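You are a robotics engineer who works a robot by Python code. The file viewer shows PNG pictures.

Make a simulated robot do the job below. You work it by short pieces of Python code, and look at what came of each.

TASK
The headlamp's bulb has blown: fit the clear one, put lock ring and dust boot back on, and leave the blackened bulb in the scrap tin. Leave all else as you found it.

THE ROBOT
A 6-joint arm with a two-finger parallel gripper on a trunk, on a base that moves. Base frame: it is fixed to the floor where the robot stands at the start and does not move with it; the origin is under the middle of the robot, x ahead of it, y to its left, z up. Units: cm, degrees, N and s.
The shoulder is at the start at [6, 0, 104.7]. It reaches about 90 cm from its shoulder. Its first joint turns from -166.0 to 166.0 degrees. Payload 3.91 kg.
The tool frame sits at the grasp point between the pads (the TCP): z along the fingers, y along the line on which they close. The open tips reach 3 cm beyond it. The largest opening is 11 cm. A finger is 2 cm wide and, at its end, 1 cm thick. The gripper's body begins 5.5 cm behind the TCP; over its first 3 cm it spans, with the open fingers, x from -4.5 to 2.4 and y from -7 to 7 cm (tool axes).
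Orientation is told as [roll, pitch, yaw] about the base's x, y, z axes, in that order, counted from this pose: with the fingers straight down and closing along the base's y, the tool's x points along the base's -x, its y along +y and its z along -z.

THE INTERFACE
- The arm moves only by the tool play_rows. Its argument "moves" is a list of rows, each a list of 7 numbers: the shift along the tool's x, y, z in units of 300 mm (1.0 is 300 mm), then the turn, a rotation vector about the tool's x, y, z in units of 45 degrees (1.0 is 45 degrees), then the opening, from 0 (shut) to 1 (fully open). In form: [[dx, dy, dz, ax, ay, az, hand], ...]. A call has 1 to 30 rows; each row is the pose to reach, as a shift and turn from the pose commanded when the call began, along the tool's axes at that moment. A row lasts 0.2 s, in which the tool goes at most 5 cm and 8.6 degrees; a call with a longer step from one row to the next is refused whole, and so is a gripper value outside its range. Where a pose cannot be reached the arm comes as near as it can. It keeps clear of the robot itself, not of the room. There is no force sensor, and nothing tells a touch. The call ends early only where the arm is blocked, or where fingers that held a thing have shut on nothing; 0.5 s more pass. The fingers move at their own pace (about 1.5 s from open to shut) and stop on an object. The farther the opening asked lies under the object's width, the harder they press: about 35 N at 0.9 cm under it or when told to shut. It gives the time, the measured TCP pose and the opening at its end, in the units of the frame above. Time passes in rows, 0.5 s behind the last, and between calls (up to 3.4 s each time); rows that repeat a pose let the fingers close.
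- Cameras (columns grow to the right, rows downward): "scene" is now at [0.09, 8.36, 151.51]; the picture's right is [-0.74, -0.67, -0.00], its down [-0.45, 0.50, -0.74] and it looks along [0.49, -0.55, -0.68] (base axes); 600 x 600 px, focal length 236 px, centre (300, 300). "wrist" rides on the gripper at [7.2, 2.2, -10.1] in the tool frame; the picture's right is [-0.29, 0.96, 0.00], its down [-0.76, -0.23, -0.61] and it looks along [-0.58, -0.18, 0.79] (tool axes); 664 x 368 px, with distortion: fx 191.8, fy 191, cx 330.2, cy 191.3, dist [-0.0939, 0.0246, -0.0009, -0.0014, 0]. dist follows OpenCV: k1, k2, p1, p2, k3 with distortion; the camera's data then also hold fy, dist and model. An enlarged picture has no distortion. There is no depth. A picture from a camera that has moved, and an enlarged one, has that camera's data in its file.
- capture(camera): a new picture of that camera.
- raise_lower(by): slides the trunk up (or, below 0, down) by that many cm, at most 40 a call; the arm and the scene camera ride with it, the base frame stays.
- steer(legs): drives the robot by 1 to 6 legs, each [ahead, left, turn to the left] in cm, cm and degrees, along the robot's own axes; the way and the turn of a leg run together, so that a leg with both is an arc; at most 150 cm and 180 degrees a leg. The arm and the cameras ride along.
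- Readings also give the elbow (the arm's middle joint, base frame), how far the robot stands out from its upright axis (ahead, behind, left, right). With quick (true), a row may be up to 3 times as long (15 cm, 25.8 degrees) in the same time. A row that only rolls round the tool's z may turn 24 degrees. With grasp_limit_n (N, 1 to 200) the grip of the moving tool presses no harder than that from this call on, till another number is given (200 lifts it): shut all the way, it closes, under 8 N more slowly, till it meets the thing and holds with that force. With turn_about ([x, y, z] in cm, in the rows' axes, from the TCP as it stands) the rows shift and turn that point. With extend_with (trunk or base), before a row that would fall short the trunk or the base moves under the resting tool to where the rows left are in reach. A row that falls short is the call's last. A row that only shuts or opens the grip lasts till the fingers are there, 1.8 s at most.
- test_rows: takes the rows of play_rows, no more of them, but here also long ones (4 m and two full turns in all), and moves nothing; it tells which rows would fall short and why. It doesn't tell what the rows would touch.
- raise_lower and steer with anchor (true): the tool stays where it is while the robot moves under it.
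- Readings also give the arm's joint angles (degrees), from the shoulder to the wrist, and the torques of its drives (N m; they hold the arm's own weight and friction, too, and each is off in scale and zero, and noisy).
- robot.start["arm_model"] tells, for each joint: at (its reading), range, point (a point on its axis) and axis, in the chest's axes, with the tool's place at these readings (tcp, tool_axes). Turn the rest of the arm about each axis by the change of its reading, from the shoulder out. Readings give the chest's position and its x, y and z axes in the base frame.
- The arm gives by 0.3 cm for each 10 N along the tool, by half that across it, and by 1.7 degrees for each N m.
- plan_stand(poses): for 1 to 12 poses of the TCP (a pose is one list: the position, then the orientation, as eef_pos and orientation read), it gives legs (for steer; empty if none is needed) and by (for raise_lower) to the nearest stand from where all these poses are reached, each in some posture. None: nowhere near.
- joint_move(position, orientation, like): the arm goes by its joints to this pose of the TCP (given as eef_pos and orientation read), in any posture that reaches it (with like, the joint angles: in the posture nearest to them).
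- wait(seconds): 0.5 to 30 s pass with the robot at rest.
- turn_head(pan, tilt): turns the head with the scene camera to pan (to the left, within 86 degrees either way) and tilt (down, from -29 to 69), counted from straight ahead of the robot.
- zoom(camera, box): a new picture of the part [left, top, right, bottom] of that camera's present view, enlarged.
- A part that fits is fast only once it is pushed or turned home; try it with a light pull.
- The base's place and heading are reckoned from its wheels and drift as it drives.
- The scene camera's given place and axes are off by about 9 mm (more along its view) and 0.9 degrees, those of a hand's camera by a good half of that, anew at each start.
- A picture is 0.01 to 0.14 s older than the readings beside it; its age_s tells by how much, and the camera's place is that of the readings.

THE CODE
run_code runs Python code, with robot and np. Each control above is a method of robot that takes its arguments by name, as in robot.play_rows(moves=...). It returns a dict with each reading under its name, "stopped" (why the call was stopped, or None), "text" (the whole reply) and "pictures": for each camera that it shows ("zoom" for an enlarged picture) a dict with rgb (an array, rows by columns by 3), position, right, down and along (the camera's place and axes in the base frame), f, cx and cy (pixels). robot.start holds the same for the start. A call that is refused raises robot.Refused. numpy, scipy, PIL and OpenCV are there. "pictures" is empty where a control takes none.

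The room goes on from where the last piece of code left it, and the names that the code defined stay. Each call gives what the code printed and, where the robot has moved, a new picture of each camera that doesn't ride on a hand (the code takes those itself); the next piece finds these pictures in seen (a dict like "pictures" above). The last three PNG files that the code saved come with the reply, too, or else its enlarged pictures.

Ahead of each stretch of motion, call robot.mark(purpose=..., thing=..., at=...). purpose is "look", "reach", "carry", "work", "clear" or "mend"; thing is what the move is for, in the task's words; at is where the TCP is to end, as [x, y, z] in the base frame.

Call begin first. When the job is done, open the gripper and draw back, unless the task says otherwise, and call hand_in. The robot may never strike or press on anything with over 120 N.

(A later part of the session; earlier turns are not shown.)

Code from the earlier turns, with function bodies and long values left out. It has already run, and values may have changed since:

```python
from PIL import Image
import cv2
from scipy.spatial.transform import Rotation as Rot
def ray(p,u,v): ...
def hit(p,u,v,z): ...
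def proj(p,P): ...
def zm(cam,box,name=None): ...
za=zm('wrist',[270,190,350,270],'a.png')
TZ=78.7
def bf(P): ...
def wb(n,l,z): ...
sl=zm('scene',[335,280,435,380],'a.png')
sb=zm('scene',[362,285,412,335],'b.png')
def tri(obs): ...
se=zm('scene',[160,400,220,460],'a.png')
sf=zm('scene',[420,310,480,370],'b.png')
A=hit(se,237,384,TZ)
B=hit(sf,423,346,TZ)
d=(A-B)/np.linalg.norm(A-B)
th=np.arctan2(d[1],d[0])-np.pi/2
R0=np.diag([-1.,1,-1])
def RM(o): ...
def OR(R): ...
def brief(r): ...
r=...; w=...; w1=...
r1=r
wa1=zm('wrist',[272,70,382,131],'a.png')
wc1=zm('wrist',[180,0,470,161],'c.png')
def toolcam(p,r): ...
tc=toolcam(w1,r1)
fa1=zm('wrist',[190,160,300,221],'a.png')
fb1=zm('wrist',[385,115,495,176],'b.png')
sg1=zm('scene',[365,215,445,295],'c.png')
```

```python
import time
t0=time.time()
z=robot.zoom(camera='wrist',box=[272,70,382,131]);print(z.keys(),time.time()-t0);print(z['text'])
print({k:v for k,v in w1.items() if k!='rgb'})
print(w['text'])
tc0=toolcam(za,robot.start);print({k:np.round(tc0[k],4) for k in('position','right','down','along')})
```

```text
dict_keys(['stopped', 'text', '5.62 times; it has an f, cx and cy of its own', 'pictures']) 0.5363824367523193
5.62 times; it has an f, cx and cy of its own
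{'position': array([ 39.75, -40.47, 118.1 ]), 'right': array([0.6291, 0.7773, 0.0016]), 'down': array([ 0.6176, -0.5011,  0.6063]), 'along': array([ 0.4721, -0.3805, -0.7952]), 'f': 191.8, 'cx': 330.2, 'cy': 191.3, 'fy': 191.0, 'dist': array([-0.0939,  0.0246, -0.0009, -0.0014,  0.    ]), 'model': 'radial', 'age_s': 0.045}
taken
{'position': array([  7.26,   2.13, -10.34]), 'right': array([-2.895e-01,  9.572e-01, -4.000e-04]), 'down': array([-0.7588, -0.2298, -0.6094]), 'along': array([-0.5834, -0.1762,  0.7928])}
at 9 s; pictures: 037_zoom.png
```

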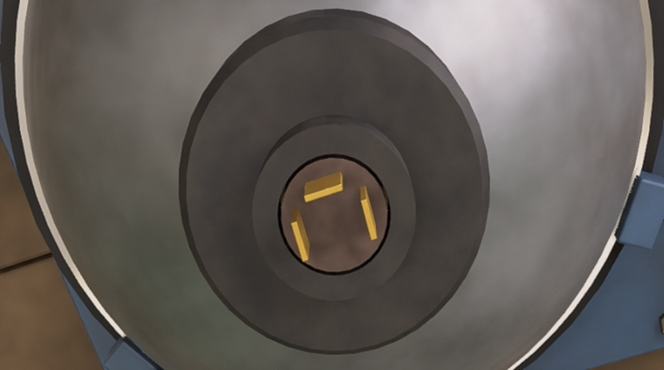

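```python
def mosaic(cam,box,f=None):
    W,H=(110,61) if cam=='wrist' else (100,100)
    f=f or (1100. if cam=='wrist' else 1413.6)
    us=np.linspace(box[0],box[2]-W,max(1,int(np.ceil((box[2]-box[0]-W)/(W*.9)))+1));vs=np.linspace(box[1],box[3]-H,max(1,int(np.ceil((box[3]-box[1]-H)/(H*.9)))+1))
    T=[zm(cam,[u,v,u+W,v+H]) for v in np.round(vs) for u in np.round(us)]
    x0=min(-t['cx']/t['f'] for t in T);x1=max((t['rgb'].shape[1]-t['cx'])/t['f'] for t in T)
    y0=min(-t['cy']/t['f'] for t in T);y1=max((t['rgb'].shape[0]-t['cy'])/t['f'] for t in T)
    w_,h_=int((x1-x0)*f),int((y1-y0)*f);cx,cy=-x0*f,-y0*f
    acc=np.zeros((h_,w_,3),np.float32);ws=np.zeros((h_,w_),np.float32)
    for t in T:
        s=f/t['f'];M=np.array([[s,0,cx-s*t['cx']],[0,s,cy-s*t['cy']]])
        hh,ww=t['rgb'].shape[:2]
        wt=np.minimum.outer(np.minimum(np.arange(hh),np.arange(hh)[::-1]),np.minimum(np.arange(ww),np.arange(ww)[::-1])).astype(np.float32)
        wt=cv2.warpAffine(wt,M,(w_,h_));acc+=cv2.warpAffine(t['rgb'],M,(w_,h_),flags=cv2.INTER_CUBIC,borderMode=cv2.BORDER_REPLICATE)*wt[...,None];ws+=wt
    q={k:T[0][k] for k in('position','right','down','along')};q.update(f=f,cx=cx,cy=cy,rgb=(acc/np.maximum(ws,1e-6)[...,None]).clip(0,255).astype(np.uint8),cam=cam)
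    return q
def show(p,name,box=None,scale=None,marks=None):
    im=p['rgb'] if isinstance(p,dict) else p
    box=[0,0,im.shape[1],im.shape[0]] if box is None else [int(round(b)) for b in box]
    scale=scale or min(1400/(box[2]-box[0]),1000/(box[3]-box[1]))
    M=np.array([[scale,0,-box[0]*scale],[0,scale,-box[1]*scale]],float)
    src=im if scale>=0.8 else cv2.GaussianBlur(im,(0,0),0.4/scale)
    o=cv2.warpAffine(src,M,(int((box[2]-box[0])*scale),int((box[3]-box[1])*scale)),flags=cv2.INTER_CUBIC)
    for m in marks or []:
        m=np.atleast_2d(m)
        for uv in m: cv2.circle(o,(int(round((uv[0]-box[0])*scale*16)),int(round((uv[1]-box[1])*scale*16))),(40 if len(m)==1 else 14),(255,0,0) if len(m)==1 else (0,255,255),-1,cv2.LINE_AA,4)
    Image.fromarray(o).save(name);return box,scale
V={}
V['w1']=mosaic('wrist',[130,0,630,245]);V['w1']['r']=r1
V['s1']=mosaic('scene',[180,205,460,395])
print(V['w1']['rgb'].shape,V['s1']['rgb'].shape)
print(show(V['w1'],'a.png'),show(V['s1'],'b.png'))
CMD={'p':np.array([45.6,-45.1,108.]),'R':RM([0,0,-22]),'g':11.}
def mkrows(way,v=4.0,w=8.0,roll=22.):
    # way: list of (pos, orientation-euler or None, grip cm or None[, v]) ; straight legs, yaw may wind
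    rows=[];p=CMD['p'].copy();R=CMD['R'].copy();g=CMD['g']
    for wp in way:
        P=p if wp[0] is None else np.array(wp[0],float);Q=R if wp[1] is None else (wp[1] if np.ndim(wp[1])==2 else RM(wp[1]));G=g if wp[2] is None else wp[2]
        vv=wp[3] if len(wp)>3 else v
        rv=Rot.from_matrix(R.T@Q).as_rotvec()
        n=max(1,int(np.ceil(max(np.linalg.norm(P-p)/vv,np.degrees(np.linalg.norm(rv))/w)-1e-6)))
        for i in range(1,n+1):
            s=i/n;rows.append((p+(P-p)*s,R@Rot.from_rotvec(rv*s).as_matrix(),g+(G-g)*s))
        p,R,g=P,Q,G
    return rows
def enc(rows): return [[*map(float,CMD['R'].T@(P-CMD['p'])/30),*map(float,np.degrees(Rot.from_matrix(CMD['R'].T@Q).as_rotvec())/45),float(np.clip(G/11,0,1))] for P,Q,G in rows]
LOG=[]
def play(rows,**kw):
    global r
    for i in range(0,len(rows),30):
        ch=rows[i:i+30];r=robot.play_rows(moves=enc(ch),**kw)
        CMD.update(p=ch[-1][0].copy(),R=ch[-1][1].copy(),g=ch[-1][2]);LOG.append((dict(CMD),{k:v for k,v in r.items() if k!='pictures'}))
        brief(r);print('  cmd',CMD['p'].round(2),OR(CMD['R']).round(1),'err',(np.array(r['eef_pos'])-CMD['p']).round(2))
        if r['stopped']:
            print(r['text']);raise RuntimeError('stopped')
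    return r
def go(way,v=4.0,w=8.0,**kw): return play(mkrows(way,v,w),**kw)
```

```text
(1560, 3143, 3) (1140, 1680, 3)
([0, 0, 3143, 1560], 0.44543429844098) ([0, 0, 1680, 1140], 0.8333333333333334)
at 9 s; pictures: a.png, b.png
```

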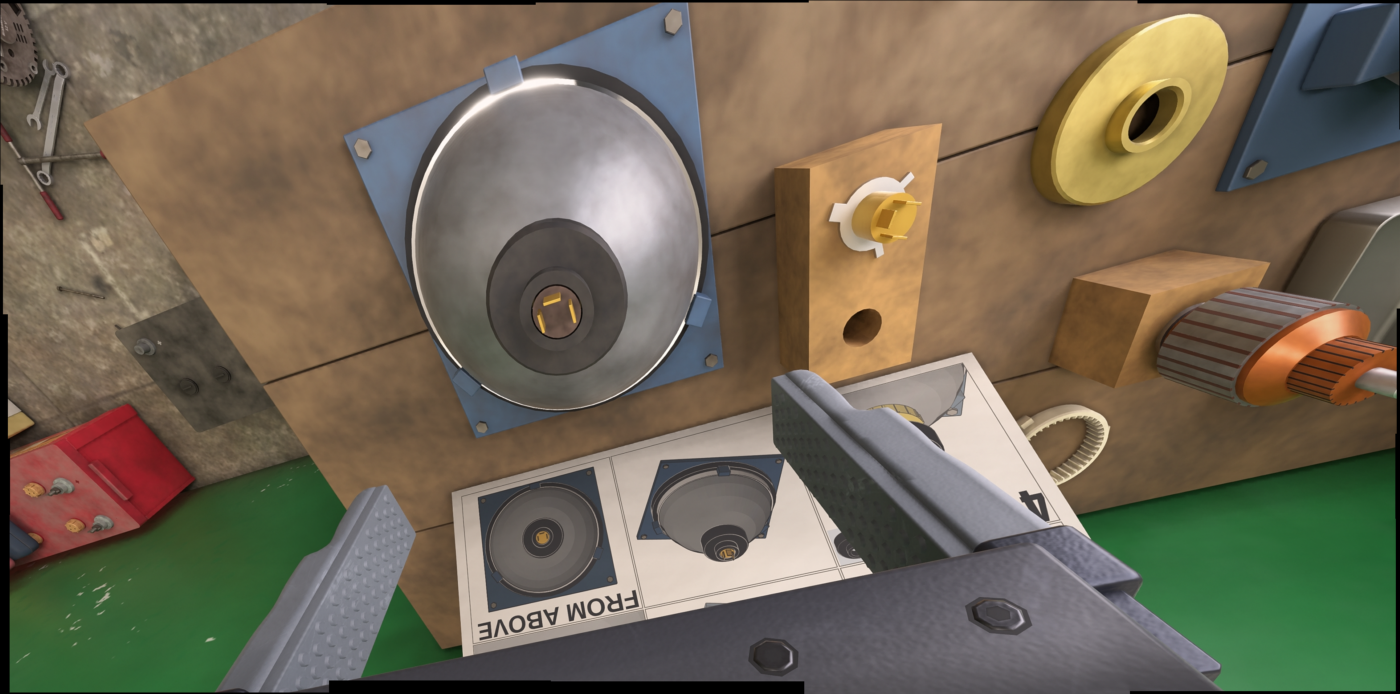

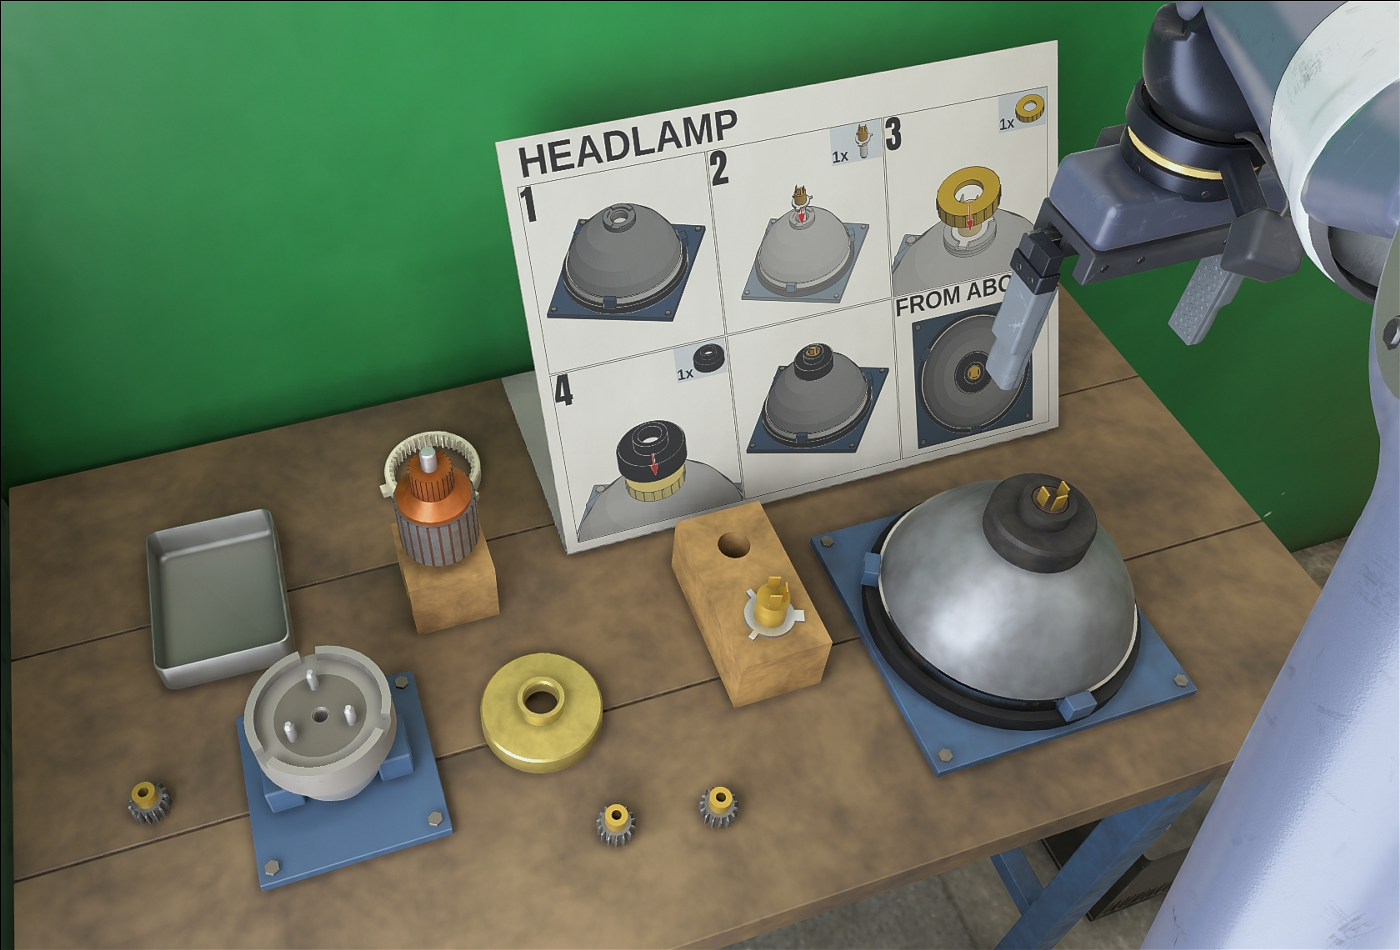

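```python
from scipy.optimize import least_squares
def camT(p):
    M=np.column_stack([p['right'],p['down'],p['along']]);U,_,Vt=np.linalg.svd(M);return U@Vt,np.array(p['position'],float)
Mw=np.column_stack([[-.29,.957,0],[-.76,-.23,-.608],[-.582,-.1763,.794]]);U,_,Vt=np.linalg.svd(Mw);Mw=U@Vt;tw=np.array([7.2,2.18,-10.14])
def toolT(p):
    R,t=camT(p);Rt=R@Mw.T;return Rt,t-Rt@tw
print(toolT(V['w1'])[1],OR(toolT(V['w1'])[0]),toolT(za)[1],OR(toolT(za)[0]))
def corr(p,d):
    R,t=camT(p);q=dict(p);R2=R@Rot.from_rotvec(np.radians(d[3:6])).as_matrix()
    q['position']=t+R@d[:3];q['right'],q['down'],q['along']=R2.T;return q
a_=1/.44543429844098;b_=1/.83333333
pts={'boltFL':((674,22),(945,754)),'boltFR':((362,149),(1181,679)),'boltBL':((712,361),(827,540)),'plFR':((344,137),(1197,688)),'plBL':((723,367),(811,535)),'gBR':((1257,169),(402,681)),
'bkTFR':((809,168),(832,643)),'bkBFR':((775,169),(821,684)),'hole':((862,327),(734,545)),'bkTBL':((911,362),(676,522)),'yel':((1154,113),(541,696)),'cardBL':((971,353),(566,552)),'cardBR':((452,492),(1059,426)),'abFR':((1074,278),(498,614))}
obs=[]
for k,(a,b) in pts.items(): obs+=[(k,'w',V['w1'],np.array(a)*a_),(k,'s',V['s1'],np.array(b)*b_)]
obs+=[('bulb','w',wa1,(334.5,215)),('bulb','s',V['s1'],np.array((1051,500))*b_)]
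names=list(pts)+['bulb']
Rt,tt=toolT(V['w1'])
fobs=[((1,-1),'w',fa1,(440,70)),((-1,-1),'w',fa1,(507,176)),((1,1),'w',fb1,(141,110)),((-1,1),'w',fb1,(145,250)),((-1,-1),'s',sg1,(365,409)),((1,-1),'s',sg1,(397,442))]
X0=np.array([tri([(p,uv) for k,c,p,uv in obs if k==n])[0] for n in names])
def res(x):
    D={'w':x[:6],'s':x[6:12]};hw,tz=x[12:14];X=x[14:].reshape(-1,3);o=[]
    for k,c,p,uv in obs: o+=list((proj(corr(p,D[c]),X[names.index(k)])-uv)/2.5)
    for (sx,sy),c,p,uv in fobs: o+=list((proj(corr(p,D[c]),tt+Rt@np.array([sx*hw,sy*5.5,tz]))-uv)/2.5)
    o+=list(x[:3]/[.3,.3,.5])+list(x[3:6]/.4)+list(x[6:9]/[.5,.5,.9])+list(x[9:12]/.7)+[(hw-1)/.05,(tz-3)/.1]
    g=lambda n:X[names.index(n)]
    o+=[(g('boltFL')[2]-g('boltFR')[2])/.02,(g('boltFL')[2]-g('boltBL')[2])/.02,(g('bkBFR')[2]-g('abFR')[2])/.05]+list((g('bkTFR')-g('bkBFR'))[:2]/.03)+list(((g('boltFR')+g('boltBL'))/2-g('bulb'))[:2]/.03)
    return np.array(o)
s=least_squares(res,np.r_[np.zeros(12),1,3,X0.ravel()])
sd=np.sqrt(np.diag(np.linalg.inv(s.jac.T@s.jac)))
print(s.cost,s.x[:14].round(2),sd[:14].round(2))
for n,X,e in zip(names,s.x[14:].reshape(-1,3),sd[14:].reshape(-1,3)): print(n,X.round(2),e.round(2))
print(s.fun.round(1))
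DW=s.x[:6];DS=s.x[6:12]
```

```text
[ 45.59172124 -45.17555265 107.94401323] [  0.12586997   0.08940107 -22.13440249] [-12.86037459 -36.09839211 111.75361779] [-0.00554871 -0.10654704  0.02055461]
9.451478014120575 [-0.38  0.11  0.94 -0.06  0.31 -0.12  0.09 -0.12 -0.18 -0.23  0.8  -0.63
  0.96  2.98] [0.07 0.08 0.09 0.24 0.22 0.15 0.39 0.37 0.76 0.29 0.31 0.18 0.02 0.1 ]
boltFL [ 39.16 -33.09  81.73] [0.1  0.14 0.48]
boltFR [ 32.43 -49.58  81.73] [0.13 0.15 0.48]
boltBL [ 55.59 -39.75  81.73] [0.23 0.11 0.48]
plFR [ 31.41 -50.    81.53] [0.15 0.18 0.56]
plBL [ 56.64 -39.34  81.46] [0.28 0.13 0.57]
gBR [65.74 -9.45 81.6 ] [0.39 0.45 0.54]
bkTFR [ 48.21 -31.26  85.66] [0.14 0.15 0.44]
bkBFR [ 48.22 -31.27  80.53] [0.15 0.15 0.52]
hole [ 57.73 -31.77  85.81] [0.27 0.16 0.46]
bkTBL [ 61.78 -30.06  85.86] [0.32 0.18 0.47]
yel [ 58.06 -15.26  83.21] [0.28 0.35 0.49]
cardBL [ 67.25 -24.73  80.99] [0.42 0.26 0.56]
cardBR [ 51.54 -62.42  81.72] [0.34 0.66 0.97]
abFR [ 66.5  -17.92  80.53] [0.39 0.33 0.53]
bulb [ 44.01 -44.66  93.75] [0.09 0.1  0.36]
[ 0.2 -0.   0.4 -0.3  0.3 -0.   0.4  0.4  0.2 -0.1 -0.   0.1  0.1  0.
  0.2  0.   0.2  0.4  0.5  0.7 -0.1 -0.1 -0.1 -0.3 -0.1  0.4 -0.1 -0.1
 -0.4 -0.9 -1.  -0.6  0.   0.   0.   0.  -0.1 -0.3 -0.2 -0.5  0.3  0.4
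  0.6  1.   0.1  0.1  0.1  0.3 -0.  -0.  -0.  -0.  -0.  -0.2 -0.  -0.5
 -0.4  0.3 -0.2  0.2  0.1 -0.7  0.   1.2 -0.5  0.2  0.1 -0.6  0.1 -0.2
 -0.4 -0.  -1.3  0.4  1.9 -0.1  0.8 -0.3  0.2 -0.2 -0.2 -0.3  1.1 -0.9
 -0.9 -0.2 -0.  -0.   0.1 -0.2  0.2  0.  -0.2]
at 9 s; pictures: none, as the robot has not moved
```

```python
robot.mark(purpose='reach',thing='dust boot',at=[44.0,-44.66,93.6])
go([([44.0,-44.66,100],[0,0,-85],8.5)])
V['w2']=mosaic('wrist',[130,0,630,245]);V['w2']['r']=r
V['s2']=mosaic('scene',[320,230,440,370])
print(toolT(V['w2'])[1],OR(toolT(V['w2'])[0]))
print(show(V['w2'],'a.png'),show(V['s2'],'b.png'))
```

```text
t 11.2 pos [44.0, -44.68, 99.95] ori [-0.1, 0.3, -85.3] grip 8.5 stopped None
  q [2.4, 33.4, 0.0, 80.3, 0.1, 66.6, 30.5] tau [0.12, -15.81, -0.35, -6.95, 0.09, 0.05, -0.03] chest [13.19, -1.53, 104.68]
  cmd [ 44.   -44.66 100.  ] [  0.   0. -85.] err [ 0.   -0.02 -0.05]
[ 43.9262856  -44.71495244 100.00759763] [ -0.18167354   0.31447832 -85.17763967]
([0, 0, 3143, 1560], 0.44543429844098) ([0, 0, 720, 840], 1.1904761904761905)
at 11 s; pictures: scene, a.png, b.png
```

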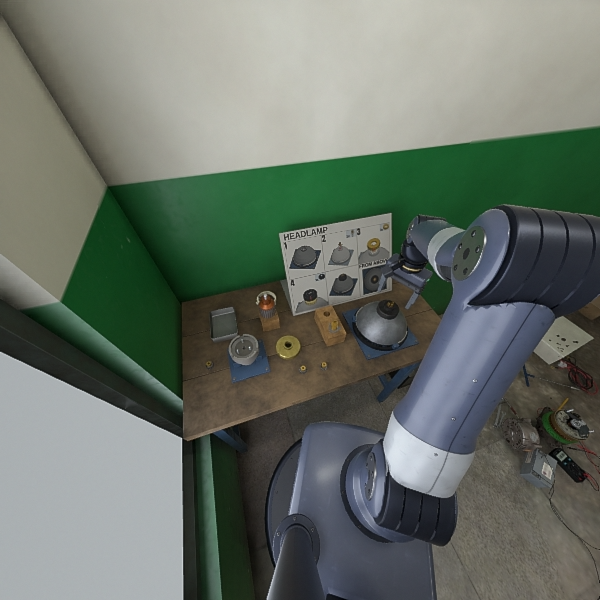

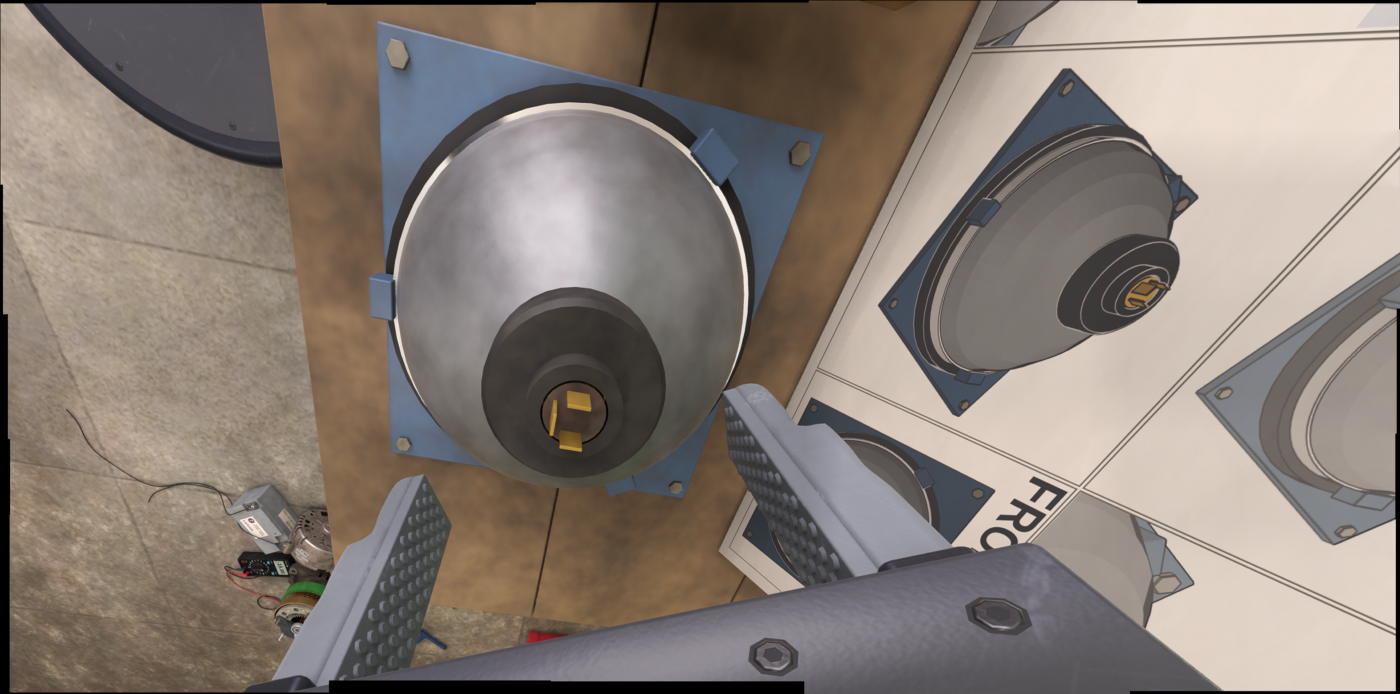

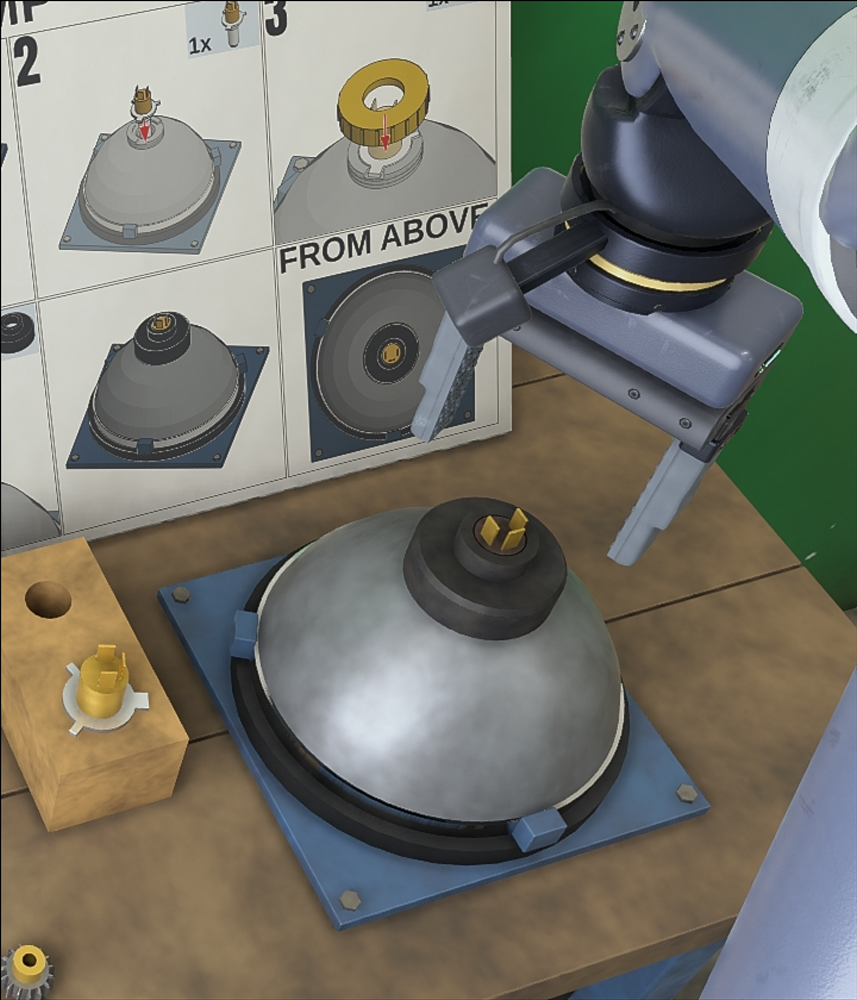

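```python
OBS=[]  # (point, view, uv in the view's mosaic)
FOB=[]  # (sx,sy,opening, view, uv)
def tov(p,uv,v): return np.array([(uv[0]-p['cx'])/p['f']*V[v]['f']+V[v]['cx'],(uv[1]-p['cy'])/p['f']*V[v]['f']+V[v]['cy']])
for k,c,p,uv in obs: OBS.append((k,c+'1',tov(p,uv,c+'1')))
for (sx,sy),c,p,uv in fobs: FOB.append((sx,sy,11.,c+'1',tov(p,uv,c+'1')))
OBS.append(('boltBR','w1',np.array((482,427.5))*a_))
for k,uv in {'boltFL':(397,54),'boltFR':(403,444),'boltBL':(801,154),'boltBR':(676,488),'plFL':(377,22),'plBL':(823,135),'bulb':(574.5,413),'cardBR':(719,550)}.items(): OBS.append((k,'w2',np.array(uv)*a_))
c_=1/1.1904761904761905
for k,uv in {'boltFL':(350.5,899),'boltFR':(687,792),'boltBL':(181.5,593.5),'plFL':(342,925),'plFR':(710,806),'plBL':(158,587),'bulb':(501,535),'cardBR':(512,431),'bkTFR':(188,739),'hole':(48,600),'bkBFR':(172,797)}.items(): OBS.append((k,'s2',np.array(uv)*c_))
for (sx,sy),uv in {(1,-1):(424,474.5),(-1,-1):(451.5,525),(1,1):(724,392),(-1,1):(728,452)}.items(): FOB.append((sx,sy,8.5,'w2',np.array(uv)*a_))
def BA(extra=None,verbose=True,sp=.05,sa=.1):
    global DW,DS,PT,VN,FG
    names=[n for n in dict.fromkeys(o[0] for o in OBS) if len({o[1][0] if o[1][0]=='s' else o[1] for o in OBS if o[0]==n})>1]
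    views=list(dict.fromkeys([o[1] for o in OBS]+[o[3] for o in FOB]+['w'+o[3][1:] for o in FOB]))
    X0=np.array([tri([(corr(V[v],DW if v[0]=='w' else DS),uv) for k,v,uv in OBS if k==n])[0] for n in names]);nv=len(views)
    TT={v:(toolT(V[v]) if v[0]=='w' else camT(V[v])) for v in views}
    def cams(x):
        C={};T={}
        for i,v in enumerate(views):
            e=x[15+6*i:21+6*i];R,t=TT[v];R=Rot.from_rotvec(np.radians(e[3:])).as_matrix()@R;t=t+e[:3];T[v]=(R,t)
            if v[0]=='w': Rc,tc=R@Mw,t+R@tw;d=x[:6]
            else: Rc,tc=R,t;d=x[6:12]
            q={k:V[v][k] for k in('f','cx','cy','rgb')};q['position']=tc+Rc@d[:3];q['right'],q['down'],q['along']=(Rc@Rot.from_rotvec(np.radians(d[3:])).as_matrix()).T;q['tool']=(R,t);C[v]=q
        return C,T
    def res(x):
        C,T=cams(x);hw,tz,do=x[12:15];X=dict(zip(names,x[15+6*nv:].reshape(-1,3)));o=[]
        for k,v,uv in OBS:
            if k in X: o+=list((proj(C[v],X[k])-uv)/1.5)
        for sx,sy,g,v,uv in FOB:
            R,t=T['w'+v[1:]];o+=list((proj(C[v],t+R@np.array([sx*hw,sy*(g+do)/2,tz]))-uv)/2.5)
        o+=list(x[:3]/[.4,.4,.7])+list(x[3:6]/.4)+list(x[6:9]/[.6,.6,1.1])+list(x[9:12]/.7)+[(hw-1)/.05,(tz-3)/.05,do/.1]
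        for i,v in enumerate(views): o+=list(x[15+6*i:21+6*i]/([sp]*3+[sa]*3))
        o+=[(X['boltFL'][2]-X[k][2])/.01 for k in('boltFR','boltBL','boltBR')]+[(X['bkBFR'][2]-X['abFR'][2])/.05]+list((X['bkTFR']-X['bkBFR'])[:2]/.03)+list(((X['boltFR']+X['boltBL']+X['boltFL']+X['boltBR'])/4-X['bulb'])[:2]/.02)
        if extra: o+=extra(X)
        return np.array(o)
    s=least_squares(res,np.r_[DW,DS,1,3,0,np.zeros(6*nv),X0.ravel()],loss='soft_l1',f_scale=2.)
    sd=np.sqrt(np.diag(np.linalg.inv(s.jac.T@s.jac)));DW=s.x[:6];DS=s.x[6:12];FG=s.x[12:15]
    PT=dict(zip(names,s.x[15+6*nv:].reshape(-1,3)));VN,_=cams(s.x)
    print('cost',round(s.cost,1),len(s.fun)-len(s.x),'DW',DW.round(2),sd[:6].round(2),'DS',DS.round(2),'fing',FG.round(2))
    if verbose:
        for i,v in enumerate(views): print(v,s.x[15+6*i:21+6*i].round(2))
        for n,e in zip(names,sd[15+6*nv:].reshape(-1,3)): print(n,PT[n].round(2),e.round(2))
    bad=[(k,v,(proj(VN[v],PT[k])-uv).round(1)) for k,v,uv in OBS if k in PT and np.linalg.norm(proj(VN[v],PT[k])-uv)>3.5];print('bad',bad)
BA()
def circ(c,rad,z,n=48): 
    a=np.linspace(0,2*np.pi,n,endpoint=False);return np.c_[c[0]+rad*np.cos(a),c[1]+rad*np.sin(a),np.full(n,z)]
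def pj(p,Ps): return np.array([proj(p,P) for P in Ps])
def crop(p,P,half,name,marks=None,size=800):
    c=proj(p,P);h=half*p['f']/((np.array(P)-p['position'])@p['along'])
    b=[c[0]-h,c[1]-h,c[0]+h,c[1]+h];b,sc=show(p,name,b,size/(2*h),[pj(p,np.atleast_2d(m)) for m in marks or []])
    q={k:p[k] for k in('position','right','down','along')};q.update(f=p['f']*sc,cx=(p['cx']-b[0])*sc,cy=(p['cy']-b[1])*sc,rgb=np.array(Image.open(name)));return q
L=PT['bulb']
ca=crop(VN['w2'],L-[0,0,1.5],4.2,'a.png');cb=crop(VN['s2'],L-[0,0,1.5],4.2,'b.png')
```

```text
cost 21.9 77 DW [-0.44  0.16  0.84  0.11  0.49 -0.03] [0.04 0.05 0.12 0.14 0.15 0.12] DS [ 0.01 -0.46 -1.2  -0.58  0.52 -0.53] fing [0.95 3.   0.12]
w1 [-0.01 -0.01 -0.03 -0.01  0.04  0.01]
s1 [ 0.   -0.    0.    0.    0.01 -0.  ]
w2 [ 0.01  0.01  0.02 -0.01 -0.06 -0.01]
s2 [-0.    0.   -0.   -0.01  0.01  0.  ]
boltFL [ 39.04 -32.84  81.25] [0.08 0.1  0.27]
boltFR [ 32.24 -49.58  81.25] [0.11 0.1  0.27]
boltBL [ 55.74 -39.64  81.25] [0.12 0.08 0.27]
plFR [ 31.18 -50.04  80.94] [0.12 0.12 0.3 ]
plBL [ 56.81 -39.17  80.92] [0.14 0.08 0.32]
gBR [66.03 -8.81 81.25] [0.23 0.31 0.32]
bkTFR [ 48.23 -31.    85.33] [0.08 0.11 0.25]
bkBFR [ 48.23 -31.01  80.13] [0.08 0.11 0.31]
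hole [ 57.91 -31.51  85.44] [0.15 0.12 0.26]
bkTBL [ 62.01 -29.77  85.51] [0.19 0.14 0.28]
yel [ 58.23 -14.73  82.87] [0.17 0.26 0.3 ]
cardBL [ 67.57 -24.32  80.56] [0.24 0.19 0.33]
cardBR [ 51.83 -62.92  80.65] [0.14 0.3  0.41]
abFR [ 66.81 -17.41  80.12] [0.23 0.24 0.31]
bulb [ 43.99 -44.6   93.57] [0.05 0.07 0.17]
boltBR [ 48.96 -56.35  81.25] [0.08 0.15 0.27]
plFL [ 38.53 -31.73  80.89] [0.09 0.11 0.29]
bad []
at 11 s; pictures: a.png, b.png
```

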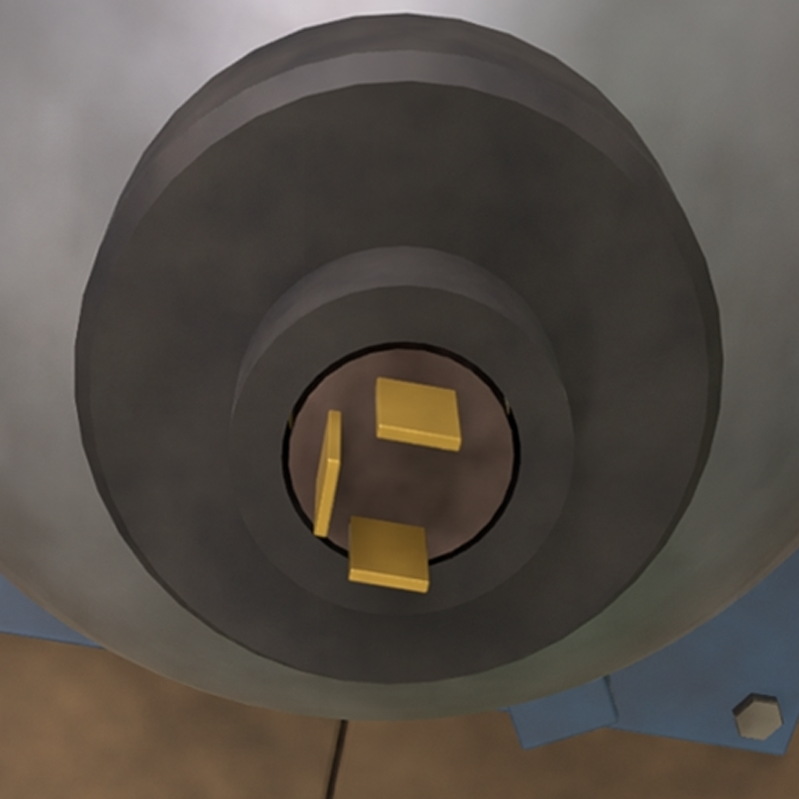

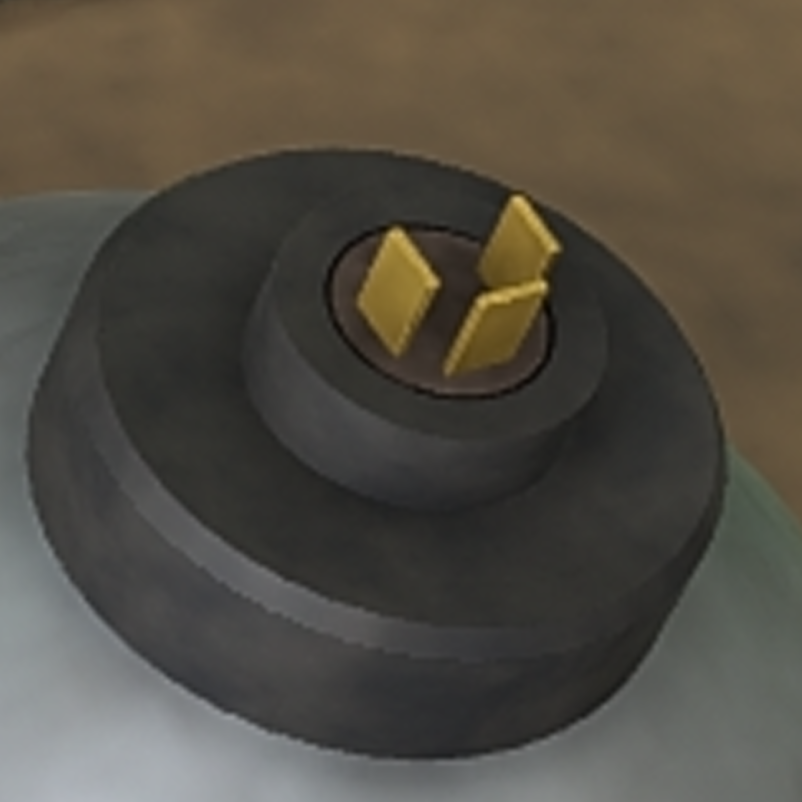

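```python
def fitc(data,c=None,z0=92,rad=None,z=None,c0=None):
    # data: list of (pic,[uv...]); horizontal circle
    c0=L[:2] if c0 is None else c0
    def un(x): return (x[:2] if c is None else np.array(c[:2])),(x[2] if z is None else z),(x[3] if rad is None else rad)
    def f(x):
        C,Z,Rr=un(x);return np.r_[[np.linalg.norm(hit(p,*uv,Z)[:2]-C)-Rr for p,U in data for uv in U],1e-5*(x-[c0[0],c0[1],z0,2])]
    s=least_squares(f,[c0[0],c0[1],z0,2]);C,Z,Rr=un(s.x);print('c',np.round(C,3),'z',round(Z,2),'r',round(Rr,3),'rms',np.sqrt(np.mean(s.fun**2)).round(3));return np.r_[C,Z,Rr]
fitc([(ca,[(283,455),(521,455),(402,342),(318,540),(488,537)]),(cb,[(325,280),(555,335),(470,399),(440,226)])],z0=93.5)
fitc([(ca,[(230,460),(572,460),(402,286),(400,613)]),(cb,[(272,280),(607,345),(485,440)])],z0=93.5)
fitc([(ca,[(402,246),(300,287),(505,287)]),(cb,[(241,360),(440,512),(300,455)])],c=L)
fitc([(ca,[(408,82),(88,380),(710,385),(400,685)]),(cb,[(98,310),(500,627),(330,148),(726,470),(250,550)])])
fitc([(ca,[(408,50),(76,375),(722,380)]),(cb,[(490,661),(235,577),(100,440)])],c=L)
fitc([(ca,[(408,14),(250,67),(560,62)]),(cb,[(27,450),(430,759),(200,689),(600,710)])],c=L)
```

```text
c [ 44.01  -44.609] z 93.6 r 1.168 rms 0.027
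c [ 44.011 -44.582] z 93.62 r 1.679 rms 0.024
c [ 43.992 -44.605] z 92.36 r 1.653 rms 0.025
c [ 43.979 -44.616] z 92.46 r 3.183 rms 0.024
c [ 43.992 -44.605] z 92.18 r 3.365 rms 0.024
c [ 43.992 -44.605] z 90.37 r 3.346 rms 0.035
at 11 s; pictures: none, as the robot has not moved
```

```python
LX=np.array([44.0,-44.6])
robot.mark(purpose='reach',thing='dust boot',at=[44.0,-44.6,93.8])
go([([*LX,95],None,7.9,3),([*LX,93.8],None,7.7),(None,None,0)])
def snap(n,wbox=[200,0,500,245],sbox=[320,255,430,365]):
    V['w%d'%n]=mosaic('wrist',wbox);V['w%d'%n]['r']=r;V['s%d'%n]=mosaic('scene',sbox)
    R,t=toolT(V['w%d'%n]);print('tool by cam',t.round(2),OR(R).round(2))
    W=corr(V['w%d'%n],DW);W['tool']=(R,t)
    return W,corr(V['s%d'%n],DS)
W,S=snap(3);print(show(W,'a.png'),show(S,'b.png'))
```

```text
t 13.3 pos [43.94, -44.67, 93.9] ori [0.0, 0.1, -85.0] grip 6.66 stopped None
  q [2.4, 38.5, 0.0, 84.2, 0.1, 57.3, 30.4] tau [-0.13, -17.26, -0.37, -5.81, -0.03, 0.11, -0.05] chest [13.2, -1.54, 104.68]
  cmd [ 44.  -44.6  93.8] [  0.   0. -85.] err [-0.06 -0.07  0.1 ]
tool by cam [ 43.89 -44.71  93.81] [ 6.000e-02  2.200e-01 -8.517e+01]
([0, 0, 1935, 1547], 0.6464124111182935) ([0, 0, 660, 660], 1.5151515151515151)
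at 13 s; pictures: scene, a.png, b.png
```

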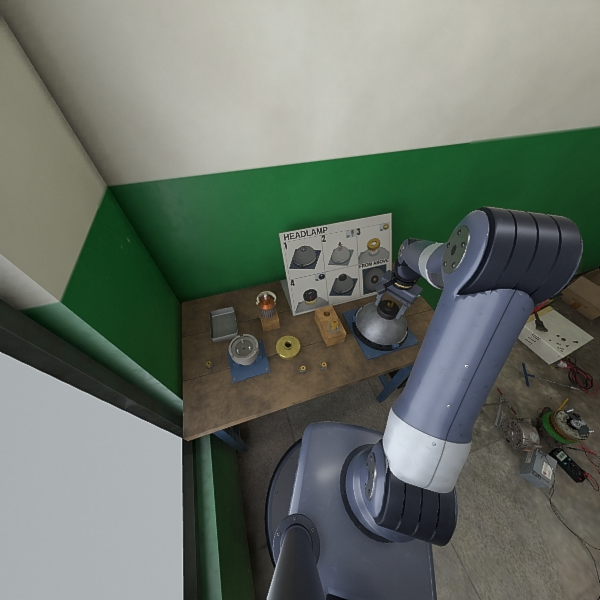

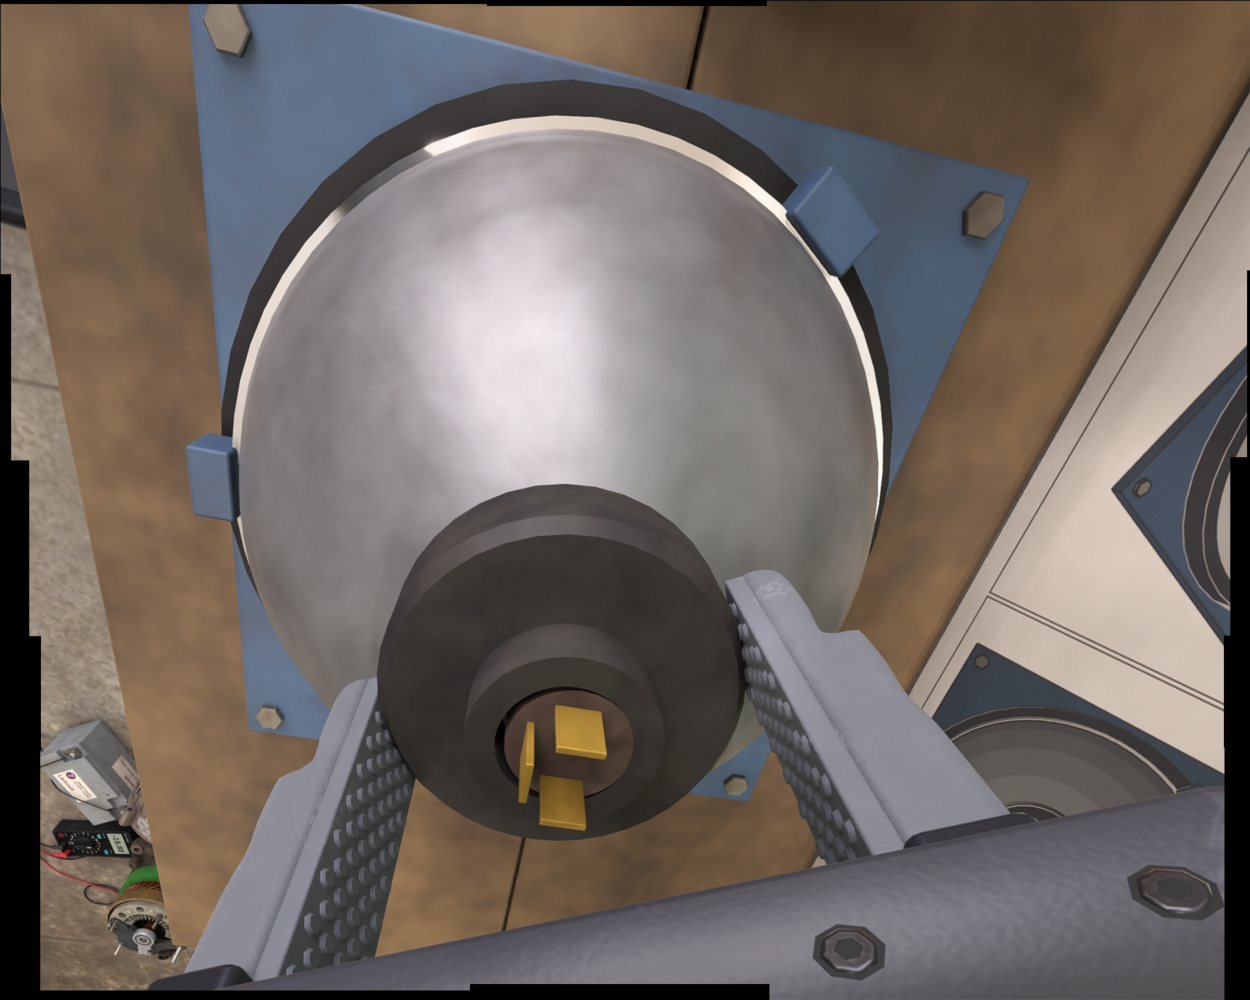

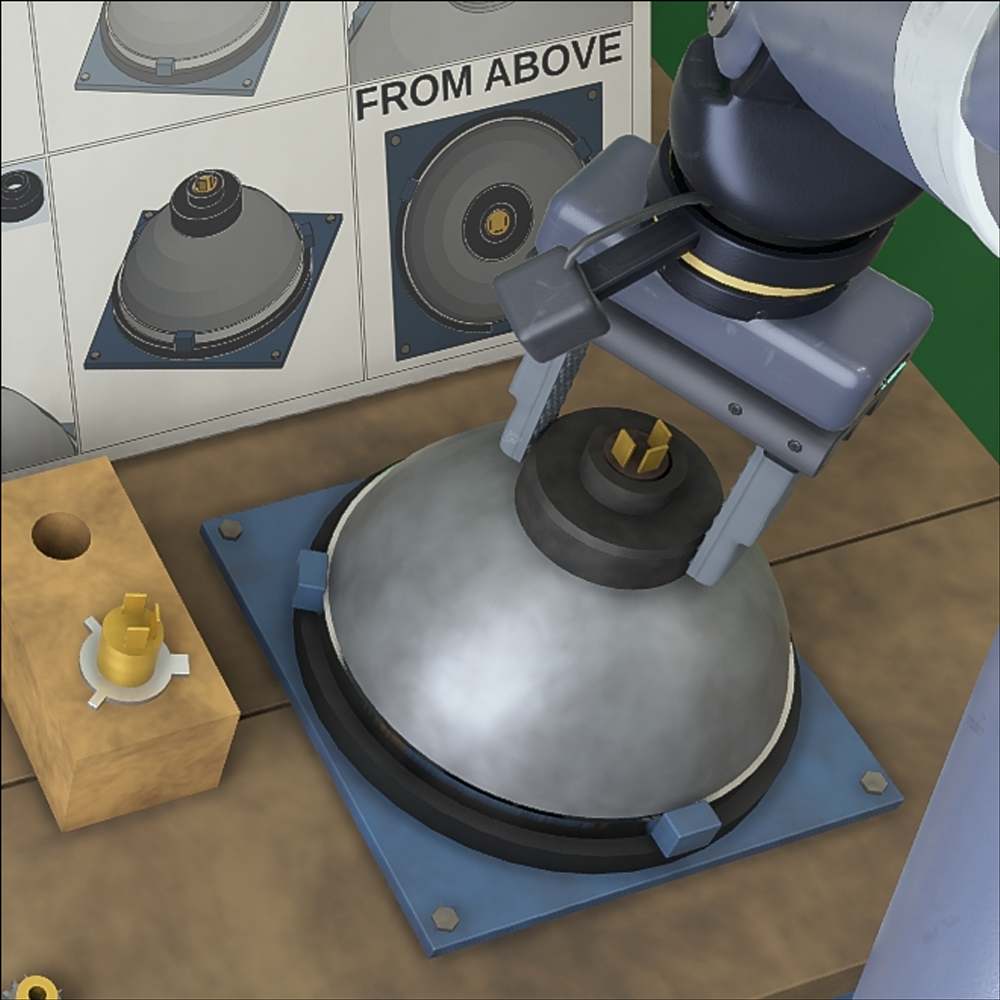

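```python
k_=1/0.6464124111182935
for k,uv in {'boltFL':(226.5,27),'boltFR':(269.5,717.5),'boltBL':(985,216),'boltBR':(736,786),'plBL':(1029,178),'bulb':(569,743)}.items(): OBS.append((k,'w3',np.array(uv)*k_))
robot.mark(purpose='work',thing='dust boot',at=[44.08,-44.52,99.5])
go([([44.08,-44.52,94.8],None,None,.35),([44.08,-44.52,99.5],None,None,1.2)])
W,S=snap(4);print(show(W,'a.png'),show(S,'b.png'))
```

```text
t 15.1 pos [44.07, -44.52, 99.48] ori [0.0, 0.1, -85.0] grip 6.66 stopped None
  q [2.2, 33.5, 0.0, 80.9, 0.1, 65.6, 30.6] tau [-0.47, -15.93, -0.36, -6.91, 0.05, 0.03, -0.01] chest [13.18, -1.52, 104.68]
  cmd [ 44.08 -44.52  99.5 ] [  0.   0. -85.] err [-0.01  0.   -0.02]
tool by cam [ 43.92 -44.63  99.52] [-2.000e-02  1.300e-01 -8.515e+01]
([0, 0, 1935, 1547], 0.6464124111182935) ([0, 0, 660, 660], 1.5151515151515151)
at 15 s; pictures: scene, a.png, b.png
```

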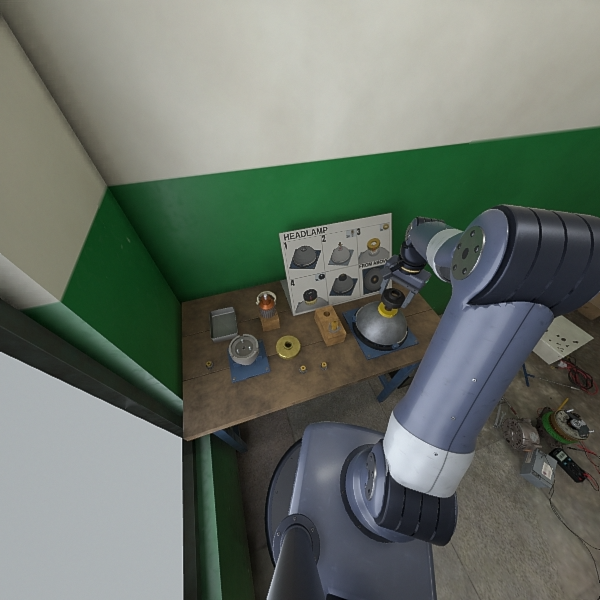

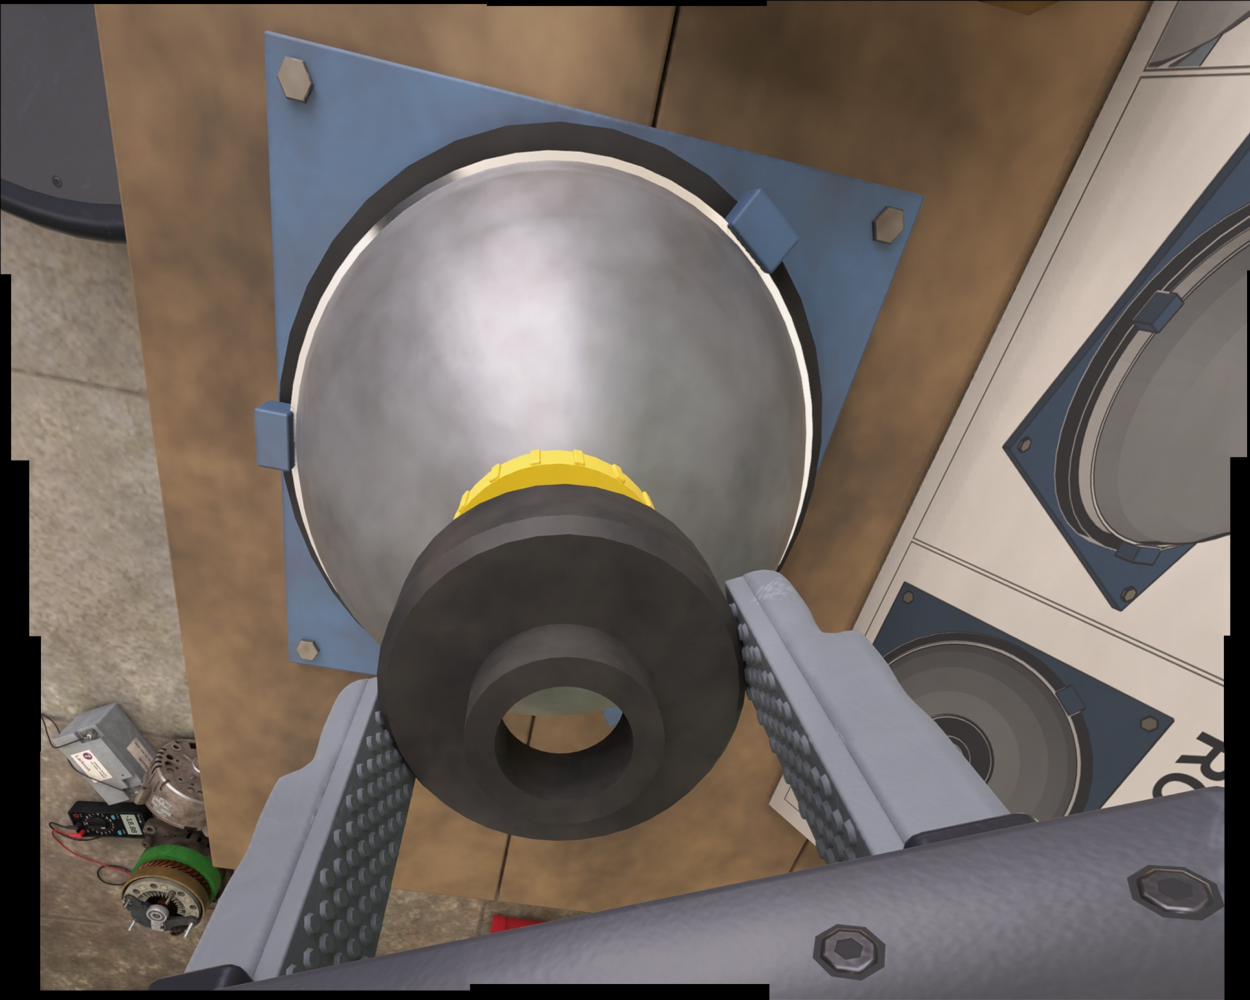

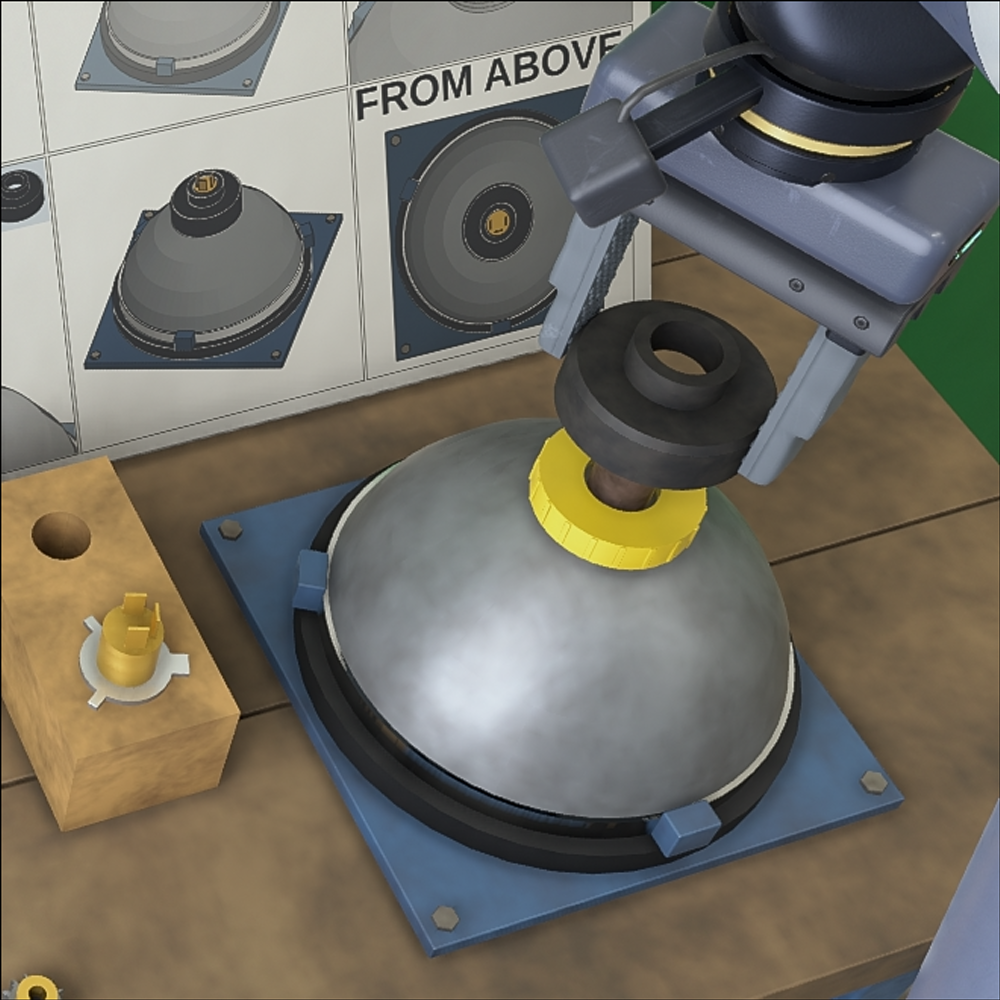

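```python
for k,uv in {'boltFL':(294.5,79),'boltFR':(307,650),'boltBL':(889.5,225.5),'plBL':(923,197),'plFL':(265,31),'cardBR':(769,804)}.items(): OBS.append((k,'w4',np.array(uv)*k_))
OBS.append(('tFR','w4',np.array((212,867))*k_));OBS.append(('tFR','w1',np.array((85,121))*a_))
BA(sp=.03,sa=.05)
for k in PT: print(k,bf(PT[k]))
TZ=80.2
print('edge',bf(hit(VN['w4'],500*k_,901*k_,TZ)),bf(hit(VN['w4'],95*k_,4*k_,TZ)))
print('gears',bf(hit(VN['s1'],718*b_,812*b_,TZ)),bf(hit(VN['s1'],617*b_,830*b_,TZ)))
```

```text
cost 33.7 102 DW [-0.45  0.18  0.71  0.14  0.5  -0.05] [0.03 0.04 0.11 0.11 0.12 0.11] DS [-0.13 -0.41 -1.79 -0.59  0.48 -0.55] fing [0.96 3.   0.21]
w1 [-0.01 -0.01 -0.01 -0.01  0.02  0.05]
s1 [0. 0. 0. 0. 0. 0.]
w2 [-0.01 -0.   -0.01 -0.01 -0.02  0.02]
s2 [-0.  0.  0. -0.  0.  0.]
w3 [-0.02 -0.    0.01 -0.01  0.04 -0.04]
w4 [ 0.05  0.02  0.01  0.02 -0.05 -0.02]
boltFL [ 38.94 -32.75  81.06] [0.05 0.06 0.14]
boltFR [ 32.12 -49.61  81.06] [0.06 0.07 0.14]
boltBL [ 55.81 -39.59  81.06] [0.06 0.05 0.14]
plFR [ 31.05 -50.09  80.77] [0.07 0.09 0.2 ]
plBL [ 56.85 -39.08  80.84] [0.09 0.06 0.2 ]
gBR [66.15 -8.49 81.1 ] [0.16 0.19 0.21]
bkTFR [ 48.22 -30.88  85.21] [0.06 0.07 0.16]
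bkBFR [ 48.23 -30.89  79.96] [0.06 0.07 0.19]
hole [ 57.98 -31.38  85.32] [0.09 0.08 0.18]
bkTBL [ 62.12 -29.62  85.39] [0.13 0.1  0.2 ]
yel [ 58.29 -14.47  82.73] [0.12 0.16 0.2 ]
cardBL [ 67.72 -24.13  80.4 ] [0.16 0.13 0.22]
cardBR [ 51.86 -63.03  80.53] [0.1  0.23 0.3 ]
abFR [ 66.94 -17.16  79.95] [0.15 0.15 0.19]
bulb [ 43.96 -44.6   93.52] [0.02 0.04 0.1 ]
boltBR [ 48.98 -56.43  81.06] [0.05 0.08 0.14]
plFL [ 38.44 -31.62  80.73] [0.06 0.07 0.18]
tFR [ 21.22 -61.29  80.35] [0.19 0.2  0.33]
bad []
boltFL [ 48.4 -15.6  81.1]
boltFR [ 48.5 -33.7  81.1]
boltBL [ 66.6 -15.5  81.1]
plFR [ 47.7 -34.6  80.8]
plBL [ 67.4 -14.6  80.8]
gBR [64.4 17.2 81.1]
bkTFR [ 56.3 -10.3  85.2]
bkBFR [ 56.3 -10.3  80. ]
hole [65.6 -7.1 85.3]
bkTBL [68.7 -3.9 85.4]
yel [59.4  8.7 82.7]
cardBL [71.8  3.3 80.4]
cardBR [ 71.9 -38.7  80.5]
abFR [68.5  9.5 80. ]
bulb [ 57.6 -24.6  93.5]
boltBR [ 66.7 -33.7  81.1]
plFL [ 47.6 -14.7  80.7]
tFR [ 42.9 -48.7  80.4]
edge [ 59.2 -48.7  80.2] [ 42.8 -15.   80.2]
gears [49.6 -0.1 80.2] [50.4  6.4 80.2]
at 15 s; pictures: none, as the robot has not moved
```

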